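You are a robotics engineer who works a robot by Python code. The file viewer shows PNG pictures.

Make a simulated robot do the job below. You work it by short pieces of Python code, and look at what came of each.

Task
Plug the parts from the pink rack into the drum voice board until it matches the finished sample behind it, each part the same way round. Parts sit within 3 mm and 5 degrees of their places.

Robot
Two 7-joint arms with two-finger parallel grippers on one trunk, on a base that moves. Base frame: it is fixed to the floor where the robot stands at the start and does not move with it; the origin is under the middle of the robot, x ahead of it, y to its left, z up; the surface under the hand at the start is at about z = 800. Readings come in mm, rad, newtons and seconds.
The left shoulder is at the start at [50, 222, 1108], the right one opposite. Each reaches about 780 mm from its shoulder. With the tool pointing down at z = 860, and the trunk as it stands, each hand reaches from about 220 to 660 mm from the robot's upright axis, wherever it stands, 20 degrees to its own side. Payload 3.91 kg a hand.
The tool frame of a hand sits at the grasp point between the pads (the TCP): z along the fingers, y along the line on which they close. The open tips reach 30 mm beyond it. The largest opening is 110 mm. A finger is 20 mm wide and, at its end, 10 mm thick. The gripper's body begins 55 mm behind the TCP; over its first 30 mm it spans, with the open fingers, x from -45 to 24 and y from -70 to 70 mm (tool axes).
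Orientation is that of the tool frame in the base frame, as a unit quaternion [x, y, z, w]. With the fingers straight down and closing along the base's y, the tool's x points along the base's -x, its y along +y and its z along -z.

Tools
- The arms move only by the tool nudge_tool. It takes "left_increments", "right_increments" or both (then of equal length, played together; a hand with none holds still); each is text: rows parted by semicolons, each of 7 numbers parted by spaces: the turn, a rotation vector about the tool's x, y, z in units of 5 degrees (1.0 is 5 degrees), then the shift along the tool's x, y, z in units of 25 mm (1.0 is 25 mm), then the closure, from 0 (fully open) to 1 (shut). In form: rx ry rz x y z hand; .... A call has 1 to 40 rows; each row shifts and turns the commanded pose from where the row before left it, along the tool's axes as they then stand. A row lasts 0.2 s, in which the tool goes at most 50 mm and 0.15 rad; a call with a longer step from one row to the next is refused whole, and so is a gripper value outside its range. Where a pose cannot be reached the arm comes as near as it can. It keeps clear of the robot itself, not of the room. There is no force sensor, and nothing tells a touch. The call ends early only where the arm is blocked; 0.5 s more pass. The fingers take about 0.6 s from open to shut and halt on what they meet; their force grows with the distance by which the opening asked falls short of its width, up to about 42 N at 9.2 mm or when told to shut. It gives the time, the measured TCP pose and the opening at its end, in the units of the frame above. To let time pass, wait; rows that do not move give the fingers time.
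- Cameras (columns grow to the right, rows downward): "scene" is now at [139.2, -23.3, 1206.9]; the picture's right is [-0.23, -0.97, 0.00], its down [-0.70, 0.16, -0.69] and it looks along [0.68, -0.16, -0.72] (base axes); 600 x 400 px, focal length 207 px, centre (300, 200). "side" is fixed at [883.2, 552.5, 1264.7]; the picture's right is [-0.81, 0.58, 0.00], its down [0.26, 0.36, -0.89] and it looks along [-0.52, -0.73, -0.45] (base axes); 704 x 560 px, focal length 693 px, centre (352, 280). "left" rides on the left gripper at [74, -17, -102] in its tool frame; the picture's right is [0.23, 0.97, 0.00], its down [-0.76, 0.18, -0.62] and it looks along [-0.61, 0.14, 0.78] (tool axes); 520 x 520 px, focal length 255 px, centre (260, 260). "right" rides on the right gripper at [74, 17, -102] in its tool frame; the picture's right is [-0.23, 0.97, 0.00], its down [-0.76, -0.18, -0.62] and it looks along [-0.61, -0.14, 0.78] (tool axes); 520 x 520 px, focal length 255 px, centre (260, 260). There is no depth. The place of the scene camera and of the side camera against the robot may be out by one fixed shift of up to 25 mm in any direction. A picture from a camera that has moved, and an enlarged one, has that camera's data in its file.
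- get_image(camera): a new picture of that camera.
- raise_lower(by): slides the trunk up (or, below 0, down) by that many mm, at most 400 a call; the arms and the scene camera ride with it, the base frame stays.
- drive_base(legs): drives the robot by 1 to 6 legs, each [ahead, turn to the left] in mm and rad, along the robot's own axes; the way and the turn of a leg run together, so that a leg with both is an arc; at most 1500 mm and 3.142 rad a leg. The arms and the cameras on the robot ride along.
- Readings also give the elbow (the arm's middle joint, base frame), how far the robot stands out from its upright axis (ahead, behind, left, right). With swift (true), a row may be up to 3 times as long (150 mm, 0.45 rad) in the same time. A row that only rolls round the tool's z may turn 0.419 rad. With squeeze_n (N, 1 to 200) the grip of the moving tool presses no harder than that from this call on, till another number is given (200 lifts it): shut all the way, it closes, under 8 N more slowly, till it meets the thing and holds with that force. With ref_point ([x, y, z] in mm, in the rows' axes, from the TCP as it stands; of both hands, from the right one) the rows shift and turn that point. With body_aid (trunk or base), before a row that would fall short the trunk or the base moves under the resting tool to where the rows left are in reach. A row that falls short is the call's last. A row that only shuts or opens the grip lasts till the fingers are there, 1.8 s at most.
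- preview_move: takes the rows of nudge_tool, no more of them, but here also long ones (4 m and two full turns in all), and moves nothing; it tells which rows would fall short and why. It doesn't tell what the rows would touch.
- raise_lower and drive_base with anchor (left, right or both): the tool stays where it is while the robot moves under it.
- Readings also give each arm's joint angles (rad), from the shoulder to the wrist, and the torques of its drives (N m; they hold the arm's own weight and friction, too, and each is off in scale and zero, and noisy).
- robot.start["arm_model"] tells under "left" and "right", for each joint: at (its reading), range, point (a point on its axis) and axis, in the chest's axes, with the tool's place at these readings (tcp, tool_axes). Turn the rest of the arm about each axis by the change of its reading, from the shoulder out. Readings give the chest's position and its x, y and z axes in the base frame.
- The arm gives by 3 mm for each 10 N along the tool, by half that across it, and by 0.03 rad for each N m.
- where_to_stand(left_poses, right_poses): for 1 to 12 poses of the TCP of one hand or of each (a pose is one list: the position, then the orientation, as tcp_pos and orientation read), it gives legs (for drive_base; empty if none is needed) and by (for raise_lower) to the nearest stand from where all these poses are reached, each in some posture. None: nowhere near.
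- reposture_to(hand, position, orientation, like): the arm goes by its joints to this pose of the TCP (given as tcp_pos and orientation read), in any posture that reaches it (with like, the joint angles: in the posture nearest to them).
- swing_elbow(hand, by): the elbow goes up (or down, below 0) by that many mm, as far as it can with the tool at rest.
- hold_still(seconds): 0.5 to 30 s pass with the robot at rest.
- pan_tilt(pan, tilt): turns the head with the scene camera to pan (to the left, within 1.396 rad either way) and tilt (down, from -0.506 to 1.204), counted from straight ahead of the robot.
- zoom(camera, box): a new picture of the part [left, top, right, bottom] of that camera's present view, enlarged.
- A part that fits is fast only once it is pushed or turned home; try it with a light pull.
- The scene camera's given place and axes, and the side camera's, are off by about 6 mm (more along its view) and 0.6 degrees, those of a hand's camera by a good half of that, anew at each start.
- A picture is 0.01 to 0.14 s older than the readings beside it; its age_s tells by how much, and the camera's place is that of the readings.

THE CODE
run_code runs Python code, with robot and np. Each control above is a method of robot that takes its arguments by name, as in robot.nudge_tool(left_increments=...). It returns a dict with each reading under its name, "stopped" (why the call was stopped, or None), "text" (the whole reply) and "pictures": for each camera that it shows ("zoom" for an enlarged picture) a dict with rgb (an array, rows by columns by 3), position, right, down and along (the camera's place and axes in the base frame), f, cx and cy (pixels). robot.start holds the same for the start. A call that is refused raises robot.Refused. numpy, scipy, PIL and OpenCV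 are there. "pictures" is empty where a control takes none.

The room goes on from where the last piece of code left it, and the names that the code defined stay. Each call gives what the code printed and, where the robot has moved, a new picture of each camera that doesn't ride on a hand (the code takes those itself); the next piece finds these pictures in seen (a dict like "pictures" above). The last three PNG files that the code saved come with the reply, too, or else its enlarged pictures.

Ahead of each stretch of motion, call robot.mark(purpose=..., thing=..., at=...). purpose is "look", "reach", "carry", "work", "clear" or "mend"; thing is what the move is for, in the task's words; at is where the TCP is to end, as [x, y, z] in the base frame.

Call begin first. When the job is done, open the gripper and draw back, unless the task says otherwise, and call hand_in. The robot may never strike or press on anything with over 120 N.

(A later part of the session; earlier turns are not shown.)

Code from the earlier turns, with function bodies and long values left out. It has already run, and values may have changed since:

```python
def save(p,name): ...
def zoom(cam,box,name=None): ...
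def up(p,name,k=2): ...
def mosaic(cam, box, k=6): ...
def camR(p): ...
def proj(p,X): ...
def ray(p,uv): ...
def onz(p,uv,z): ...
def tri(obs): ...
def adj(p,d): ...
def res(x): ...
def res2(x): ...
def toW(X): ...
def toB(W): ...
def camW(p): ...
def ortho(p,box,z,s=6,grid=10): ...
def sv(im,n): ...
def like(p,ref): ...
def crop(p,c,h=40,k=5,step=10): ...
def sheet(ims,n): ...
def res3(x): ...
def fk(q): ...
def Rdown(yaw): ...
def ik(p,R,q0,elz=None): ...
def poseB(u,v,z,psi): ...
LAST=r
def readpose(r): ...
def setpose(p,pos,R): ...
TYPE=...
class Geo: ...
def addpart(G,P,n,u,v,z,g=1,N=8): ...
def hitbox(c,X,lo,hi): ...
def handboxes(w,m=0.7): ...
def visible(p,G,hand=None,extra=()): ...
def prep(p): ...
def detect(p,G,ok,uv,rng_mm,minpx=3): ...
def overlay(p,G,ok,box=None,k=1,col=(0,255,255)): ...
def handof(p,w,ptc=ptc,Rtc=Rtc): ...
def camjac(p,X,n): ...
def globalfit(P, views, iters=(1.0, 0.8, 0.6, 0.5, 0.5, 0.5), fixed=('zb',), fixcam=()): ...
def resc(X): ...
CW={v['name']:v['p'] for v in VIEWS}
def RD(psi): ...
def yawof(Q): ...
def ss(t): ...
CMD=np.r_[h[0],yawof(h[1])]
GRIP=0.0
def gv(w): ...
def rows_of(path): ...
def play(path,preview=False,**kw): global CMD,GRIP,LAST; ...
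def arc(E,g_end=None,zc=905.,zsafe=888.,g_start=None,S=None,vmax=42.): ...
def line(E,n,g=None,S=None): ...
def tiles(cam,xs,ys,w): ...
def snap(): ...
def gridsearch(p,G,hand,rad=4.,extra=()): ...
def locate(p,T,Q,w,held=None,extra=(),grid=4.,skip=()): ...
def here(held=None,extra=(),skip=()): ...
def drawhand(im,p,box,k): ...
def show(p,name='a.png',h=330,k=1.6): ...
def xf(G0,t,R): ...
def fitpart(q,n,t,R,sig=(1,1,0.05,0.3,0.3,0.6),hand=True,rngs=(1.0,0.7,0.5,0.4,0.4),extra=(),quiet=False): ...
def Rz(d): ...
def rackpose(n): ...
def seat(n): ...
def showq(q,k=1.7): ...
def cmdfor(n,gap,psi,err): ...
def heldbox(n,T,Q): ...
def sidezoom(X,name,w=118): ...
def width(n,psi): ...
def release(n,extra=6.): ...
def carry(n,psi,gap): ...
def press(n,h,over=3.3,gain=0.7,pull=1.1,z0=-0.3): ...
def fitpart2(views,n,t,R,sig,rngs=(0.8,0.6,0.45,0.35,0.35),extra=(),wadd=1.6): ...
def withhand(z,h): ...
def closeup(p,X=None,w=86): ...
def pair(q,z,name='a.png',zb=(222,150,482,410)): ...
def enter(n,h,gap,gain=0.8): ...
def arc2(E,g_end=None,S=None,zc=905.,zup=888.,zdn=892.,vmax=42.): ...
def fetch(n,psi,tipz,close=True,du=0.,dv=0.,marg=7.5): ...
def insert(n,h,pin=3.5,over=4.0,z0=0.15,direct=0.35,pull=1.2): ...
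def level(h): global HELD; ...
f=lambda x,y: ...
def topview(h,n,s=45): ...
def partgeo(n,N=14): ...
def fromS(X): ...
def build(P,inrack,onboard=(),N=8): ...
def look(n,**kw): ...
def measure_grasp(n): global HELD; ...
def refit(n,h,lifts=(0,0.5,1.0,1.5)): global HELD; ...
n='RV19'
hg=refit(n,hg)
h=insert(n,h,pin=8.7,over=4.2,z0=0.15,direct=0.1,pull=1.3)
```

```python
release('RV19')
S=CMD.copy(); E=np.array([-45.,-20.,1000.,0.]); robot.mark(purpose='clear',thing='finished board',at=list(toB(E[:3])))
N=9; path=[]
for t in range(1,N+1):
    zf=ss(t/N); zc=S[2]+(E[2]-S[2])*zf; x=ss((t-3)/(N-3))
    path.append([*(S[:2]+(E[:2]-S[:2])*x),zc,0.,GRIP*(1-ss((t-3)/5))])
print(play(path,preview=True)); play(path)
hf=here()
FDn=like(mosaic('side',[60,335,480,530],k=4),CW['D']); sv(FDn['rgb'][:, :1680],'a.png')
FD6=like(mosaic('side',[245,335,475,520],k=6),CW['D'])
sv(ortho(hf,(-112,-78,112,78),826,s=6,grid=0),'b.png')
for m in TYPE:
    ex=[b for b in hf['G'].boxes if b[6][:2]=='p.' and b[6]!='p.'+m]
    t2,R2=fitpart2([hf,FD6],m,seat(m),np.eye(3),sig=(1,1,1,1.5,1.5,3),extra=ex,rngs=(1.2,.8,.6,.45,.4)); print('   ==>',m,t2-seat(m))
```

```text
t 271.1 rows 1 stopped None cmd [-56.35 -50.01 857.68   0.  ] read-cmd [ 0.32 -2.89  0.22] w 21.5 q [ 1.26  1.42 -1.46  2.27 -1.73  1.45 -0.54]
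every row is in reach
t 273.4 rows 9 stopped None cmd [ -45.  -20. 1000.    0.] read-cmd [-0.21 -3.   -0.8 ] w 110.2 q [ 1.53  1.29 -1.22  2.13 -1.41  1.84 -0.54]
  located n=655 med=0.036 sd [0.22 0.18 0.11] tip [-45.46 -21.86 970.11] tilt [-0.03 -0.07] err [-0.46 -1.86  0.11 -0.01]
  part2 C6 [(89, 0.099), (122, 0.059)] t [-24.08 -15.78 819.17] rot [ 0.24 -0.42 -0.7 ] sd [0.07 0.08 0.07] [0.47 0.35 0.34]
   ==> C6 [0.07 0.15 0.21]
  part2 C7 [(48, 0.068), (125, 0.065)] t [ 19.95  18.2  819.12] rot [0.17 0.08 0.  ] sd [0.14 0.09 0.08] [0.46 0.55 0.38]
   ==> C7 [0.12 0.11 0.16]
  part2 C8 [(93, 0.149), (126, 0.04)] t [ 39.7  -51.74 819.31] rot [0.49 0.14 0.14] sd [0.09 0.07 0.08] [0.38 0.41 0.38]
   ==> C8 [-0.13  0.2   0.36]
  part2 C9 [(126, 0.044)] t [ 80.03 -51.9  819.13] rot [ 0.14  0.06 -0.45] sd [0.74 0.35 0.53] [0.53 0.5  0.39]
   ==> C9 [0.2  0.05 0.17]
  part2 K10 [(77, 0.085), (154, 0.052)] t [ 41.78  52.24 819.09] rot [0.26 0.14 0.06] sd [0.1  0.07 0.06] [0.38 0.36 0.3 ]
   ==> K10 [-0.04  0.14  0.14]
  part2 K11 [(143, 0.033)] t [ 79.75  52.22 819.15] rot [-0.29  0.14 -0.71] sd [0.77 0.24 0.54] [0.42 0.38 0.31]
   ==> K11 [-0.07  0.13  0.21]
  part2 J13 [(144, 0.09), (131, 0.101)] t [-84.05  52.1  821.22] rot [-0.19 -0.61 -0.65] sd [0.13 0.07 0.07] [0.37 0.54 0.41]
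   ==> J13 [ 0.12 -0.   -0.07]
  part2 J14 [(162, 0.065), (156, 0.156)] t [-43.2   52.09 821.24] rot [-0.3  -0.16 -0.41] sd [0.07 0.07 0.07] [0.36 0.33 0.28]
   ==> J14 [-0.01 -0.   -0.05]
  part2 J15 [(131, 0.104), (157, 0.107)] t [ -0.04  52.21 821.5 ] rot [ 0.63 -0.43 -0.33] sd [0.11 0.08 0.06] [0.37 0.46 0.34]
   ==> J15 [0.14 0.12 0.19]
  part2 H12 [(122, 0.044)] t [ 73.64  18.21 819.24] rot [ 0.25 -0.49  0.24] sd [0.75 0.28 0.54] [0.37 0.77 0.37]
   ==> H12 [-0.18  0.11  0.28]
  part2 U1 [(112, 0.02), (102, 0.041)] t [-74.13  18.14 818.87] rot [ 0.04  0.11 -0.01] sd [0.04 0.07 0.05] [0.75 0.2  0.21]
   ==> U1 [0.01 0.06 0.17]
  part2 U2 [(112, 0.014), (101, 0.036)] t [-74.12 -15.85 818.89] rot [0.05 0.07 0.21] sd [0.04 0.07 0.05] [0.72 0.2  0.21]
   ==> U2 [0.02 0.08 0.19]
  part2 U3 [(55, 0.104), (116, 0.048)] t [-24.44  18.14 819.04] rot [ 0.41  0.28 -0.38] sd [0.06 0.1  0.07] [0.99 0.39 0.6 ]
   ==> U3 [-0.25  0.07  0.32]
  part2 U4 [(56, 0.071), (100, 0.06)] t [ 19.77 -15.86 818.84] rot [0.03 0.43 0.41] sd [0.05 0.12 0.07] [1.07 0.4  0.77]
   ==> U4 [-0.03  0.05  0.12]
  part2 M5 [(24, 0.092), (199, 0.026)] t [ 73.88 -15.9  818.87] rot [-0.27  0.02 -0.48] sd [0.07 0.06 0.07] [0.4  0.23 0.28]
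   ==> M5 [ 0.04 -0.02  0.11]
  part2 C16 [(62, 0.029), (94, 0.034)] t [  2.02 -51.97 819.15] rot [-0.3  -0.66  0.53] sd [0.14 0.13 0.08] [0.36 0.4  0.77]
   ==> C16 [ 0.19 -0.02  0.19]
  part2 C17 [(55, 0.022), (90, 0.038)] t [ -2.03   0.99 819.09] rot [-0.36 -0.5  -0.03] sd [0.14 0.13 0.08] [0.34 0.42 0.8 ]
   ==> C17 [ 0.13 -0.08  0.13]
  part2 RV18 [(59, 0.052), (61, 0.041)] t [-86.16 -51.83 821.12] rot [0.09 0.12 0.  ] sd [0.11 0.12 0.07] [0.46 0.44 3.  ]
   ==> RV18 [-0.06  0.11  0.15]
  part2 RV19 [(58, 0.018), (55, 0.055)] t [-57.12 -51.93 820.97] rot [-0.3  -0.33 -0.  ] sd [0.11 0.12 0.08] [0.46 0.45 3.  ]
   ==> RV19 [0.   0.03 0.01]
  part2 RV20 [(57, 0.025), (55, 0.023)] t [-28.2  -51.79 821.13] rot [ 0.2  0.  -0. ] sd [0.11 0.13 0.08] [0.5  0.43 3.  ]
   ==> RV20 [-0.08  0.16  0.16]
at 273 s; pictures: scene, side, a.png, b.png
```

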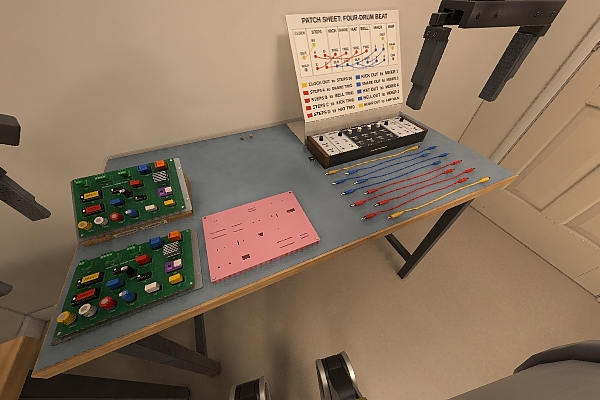

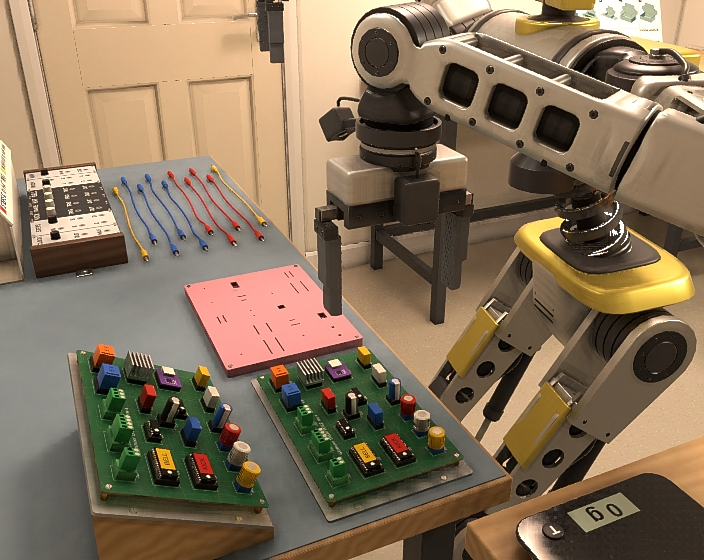

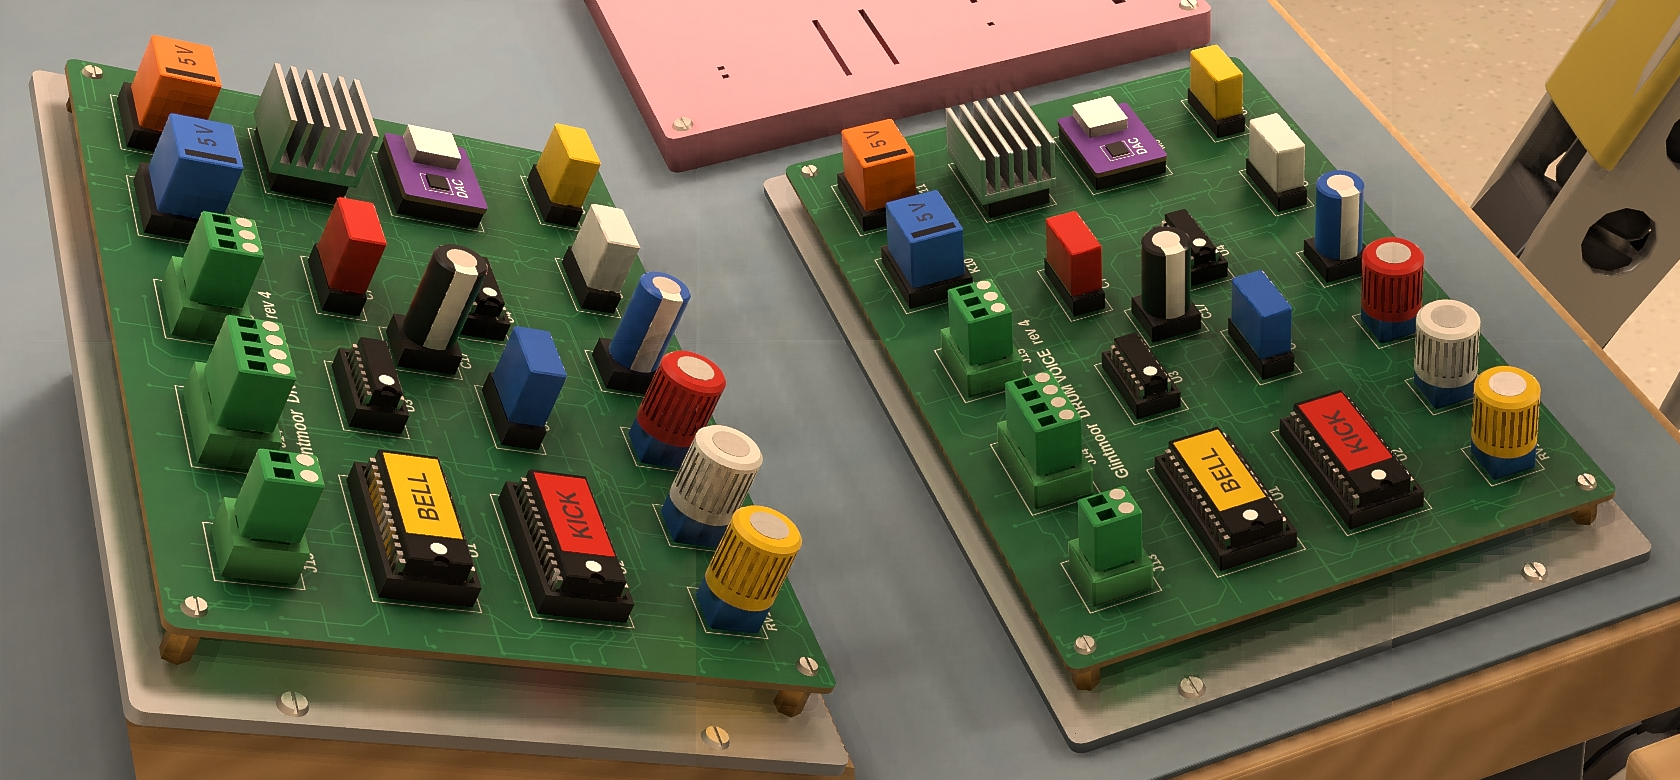

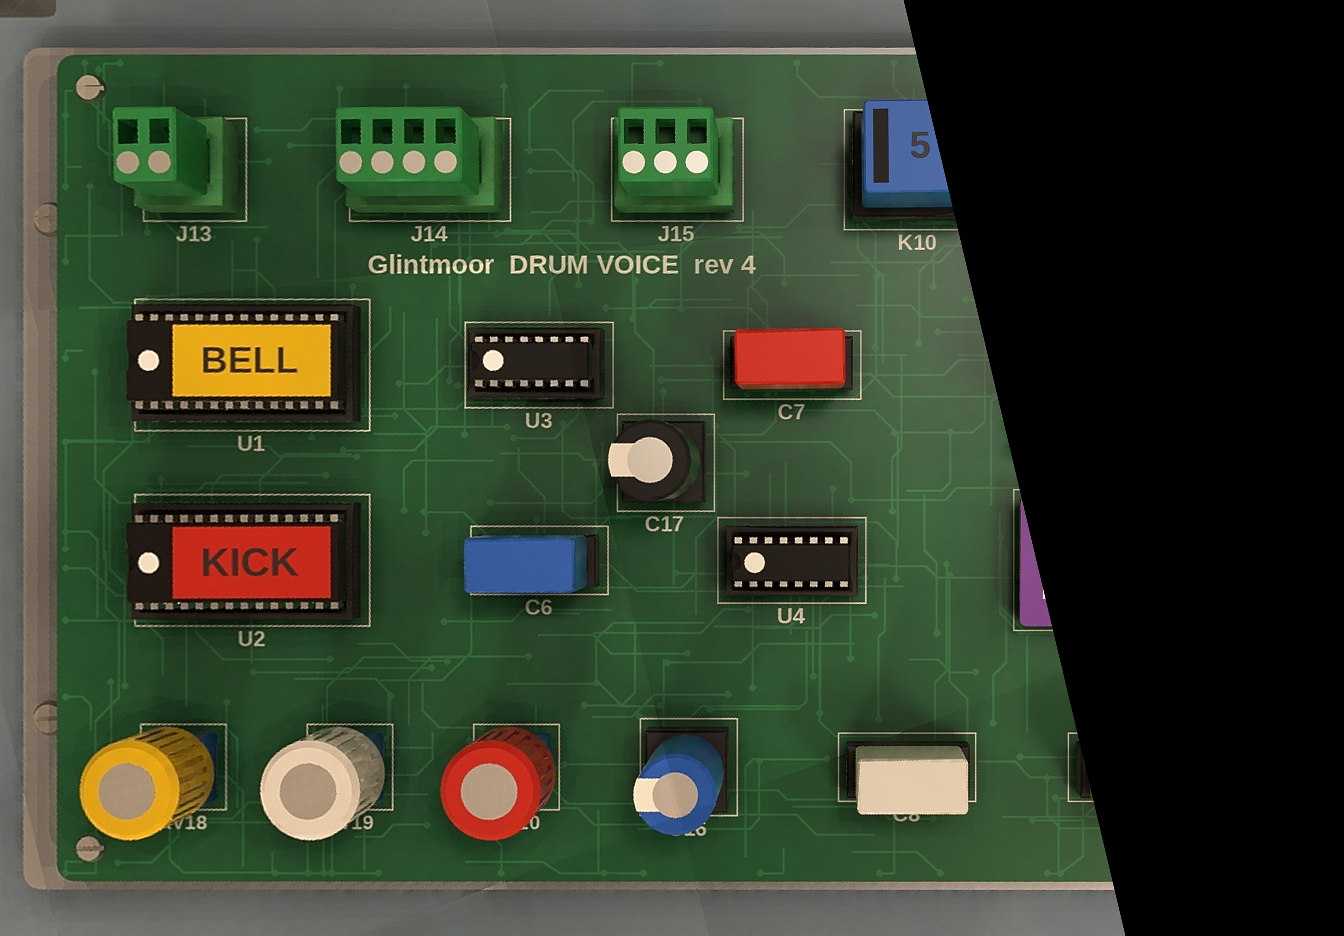

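Request:
hand_in()

```text
Handed in.
```

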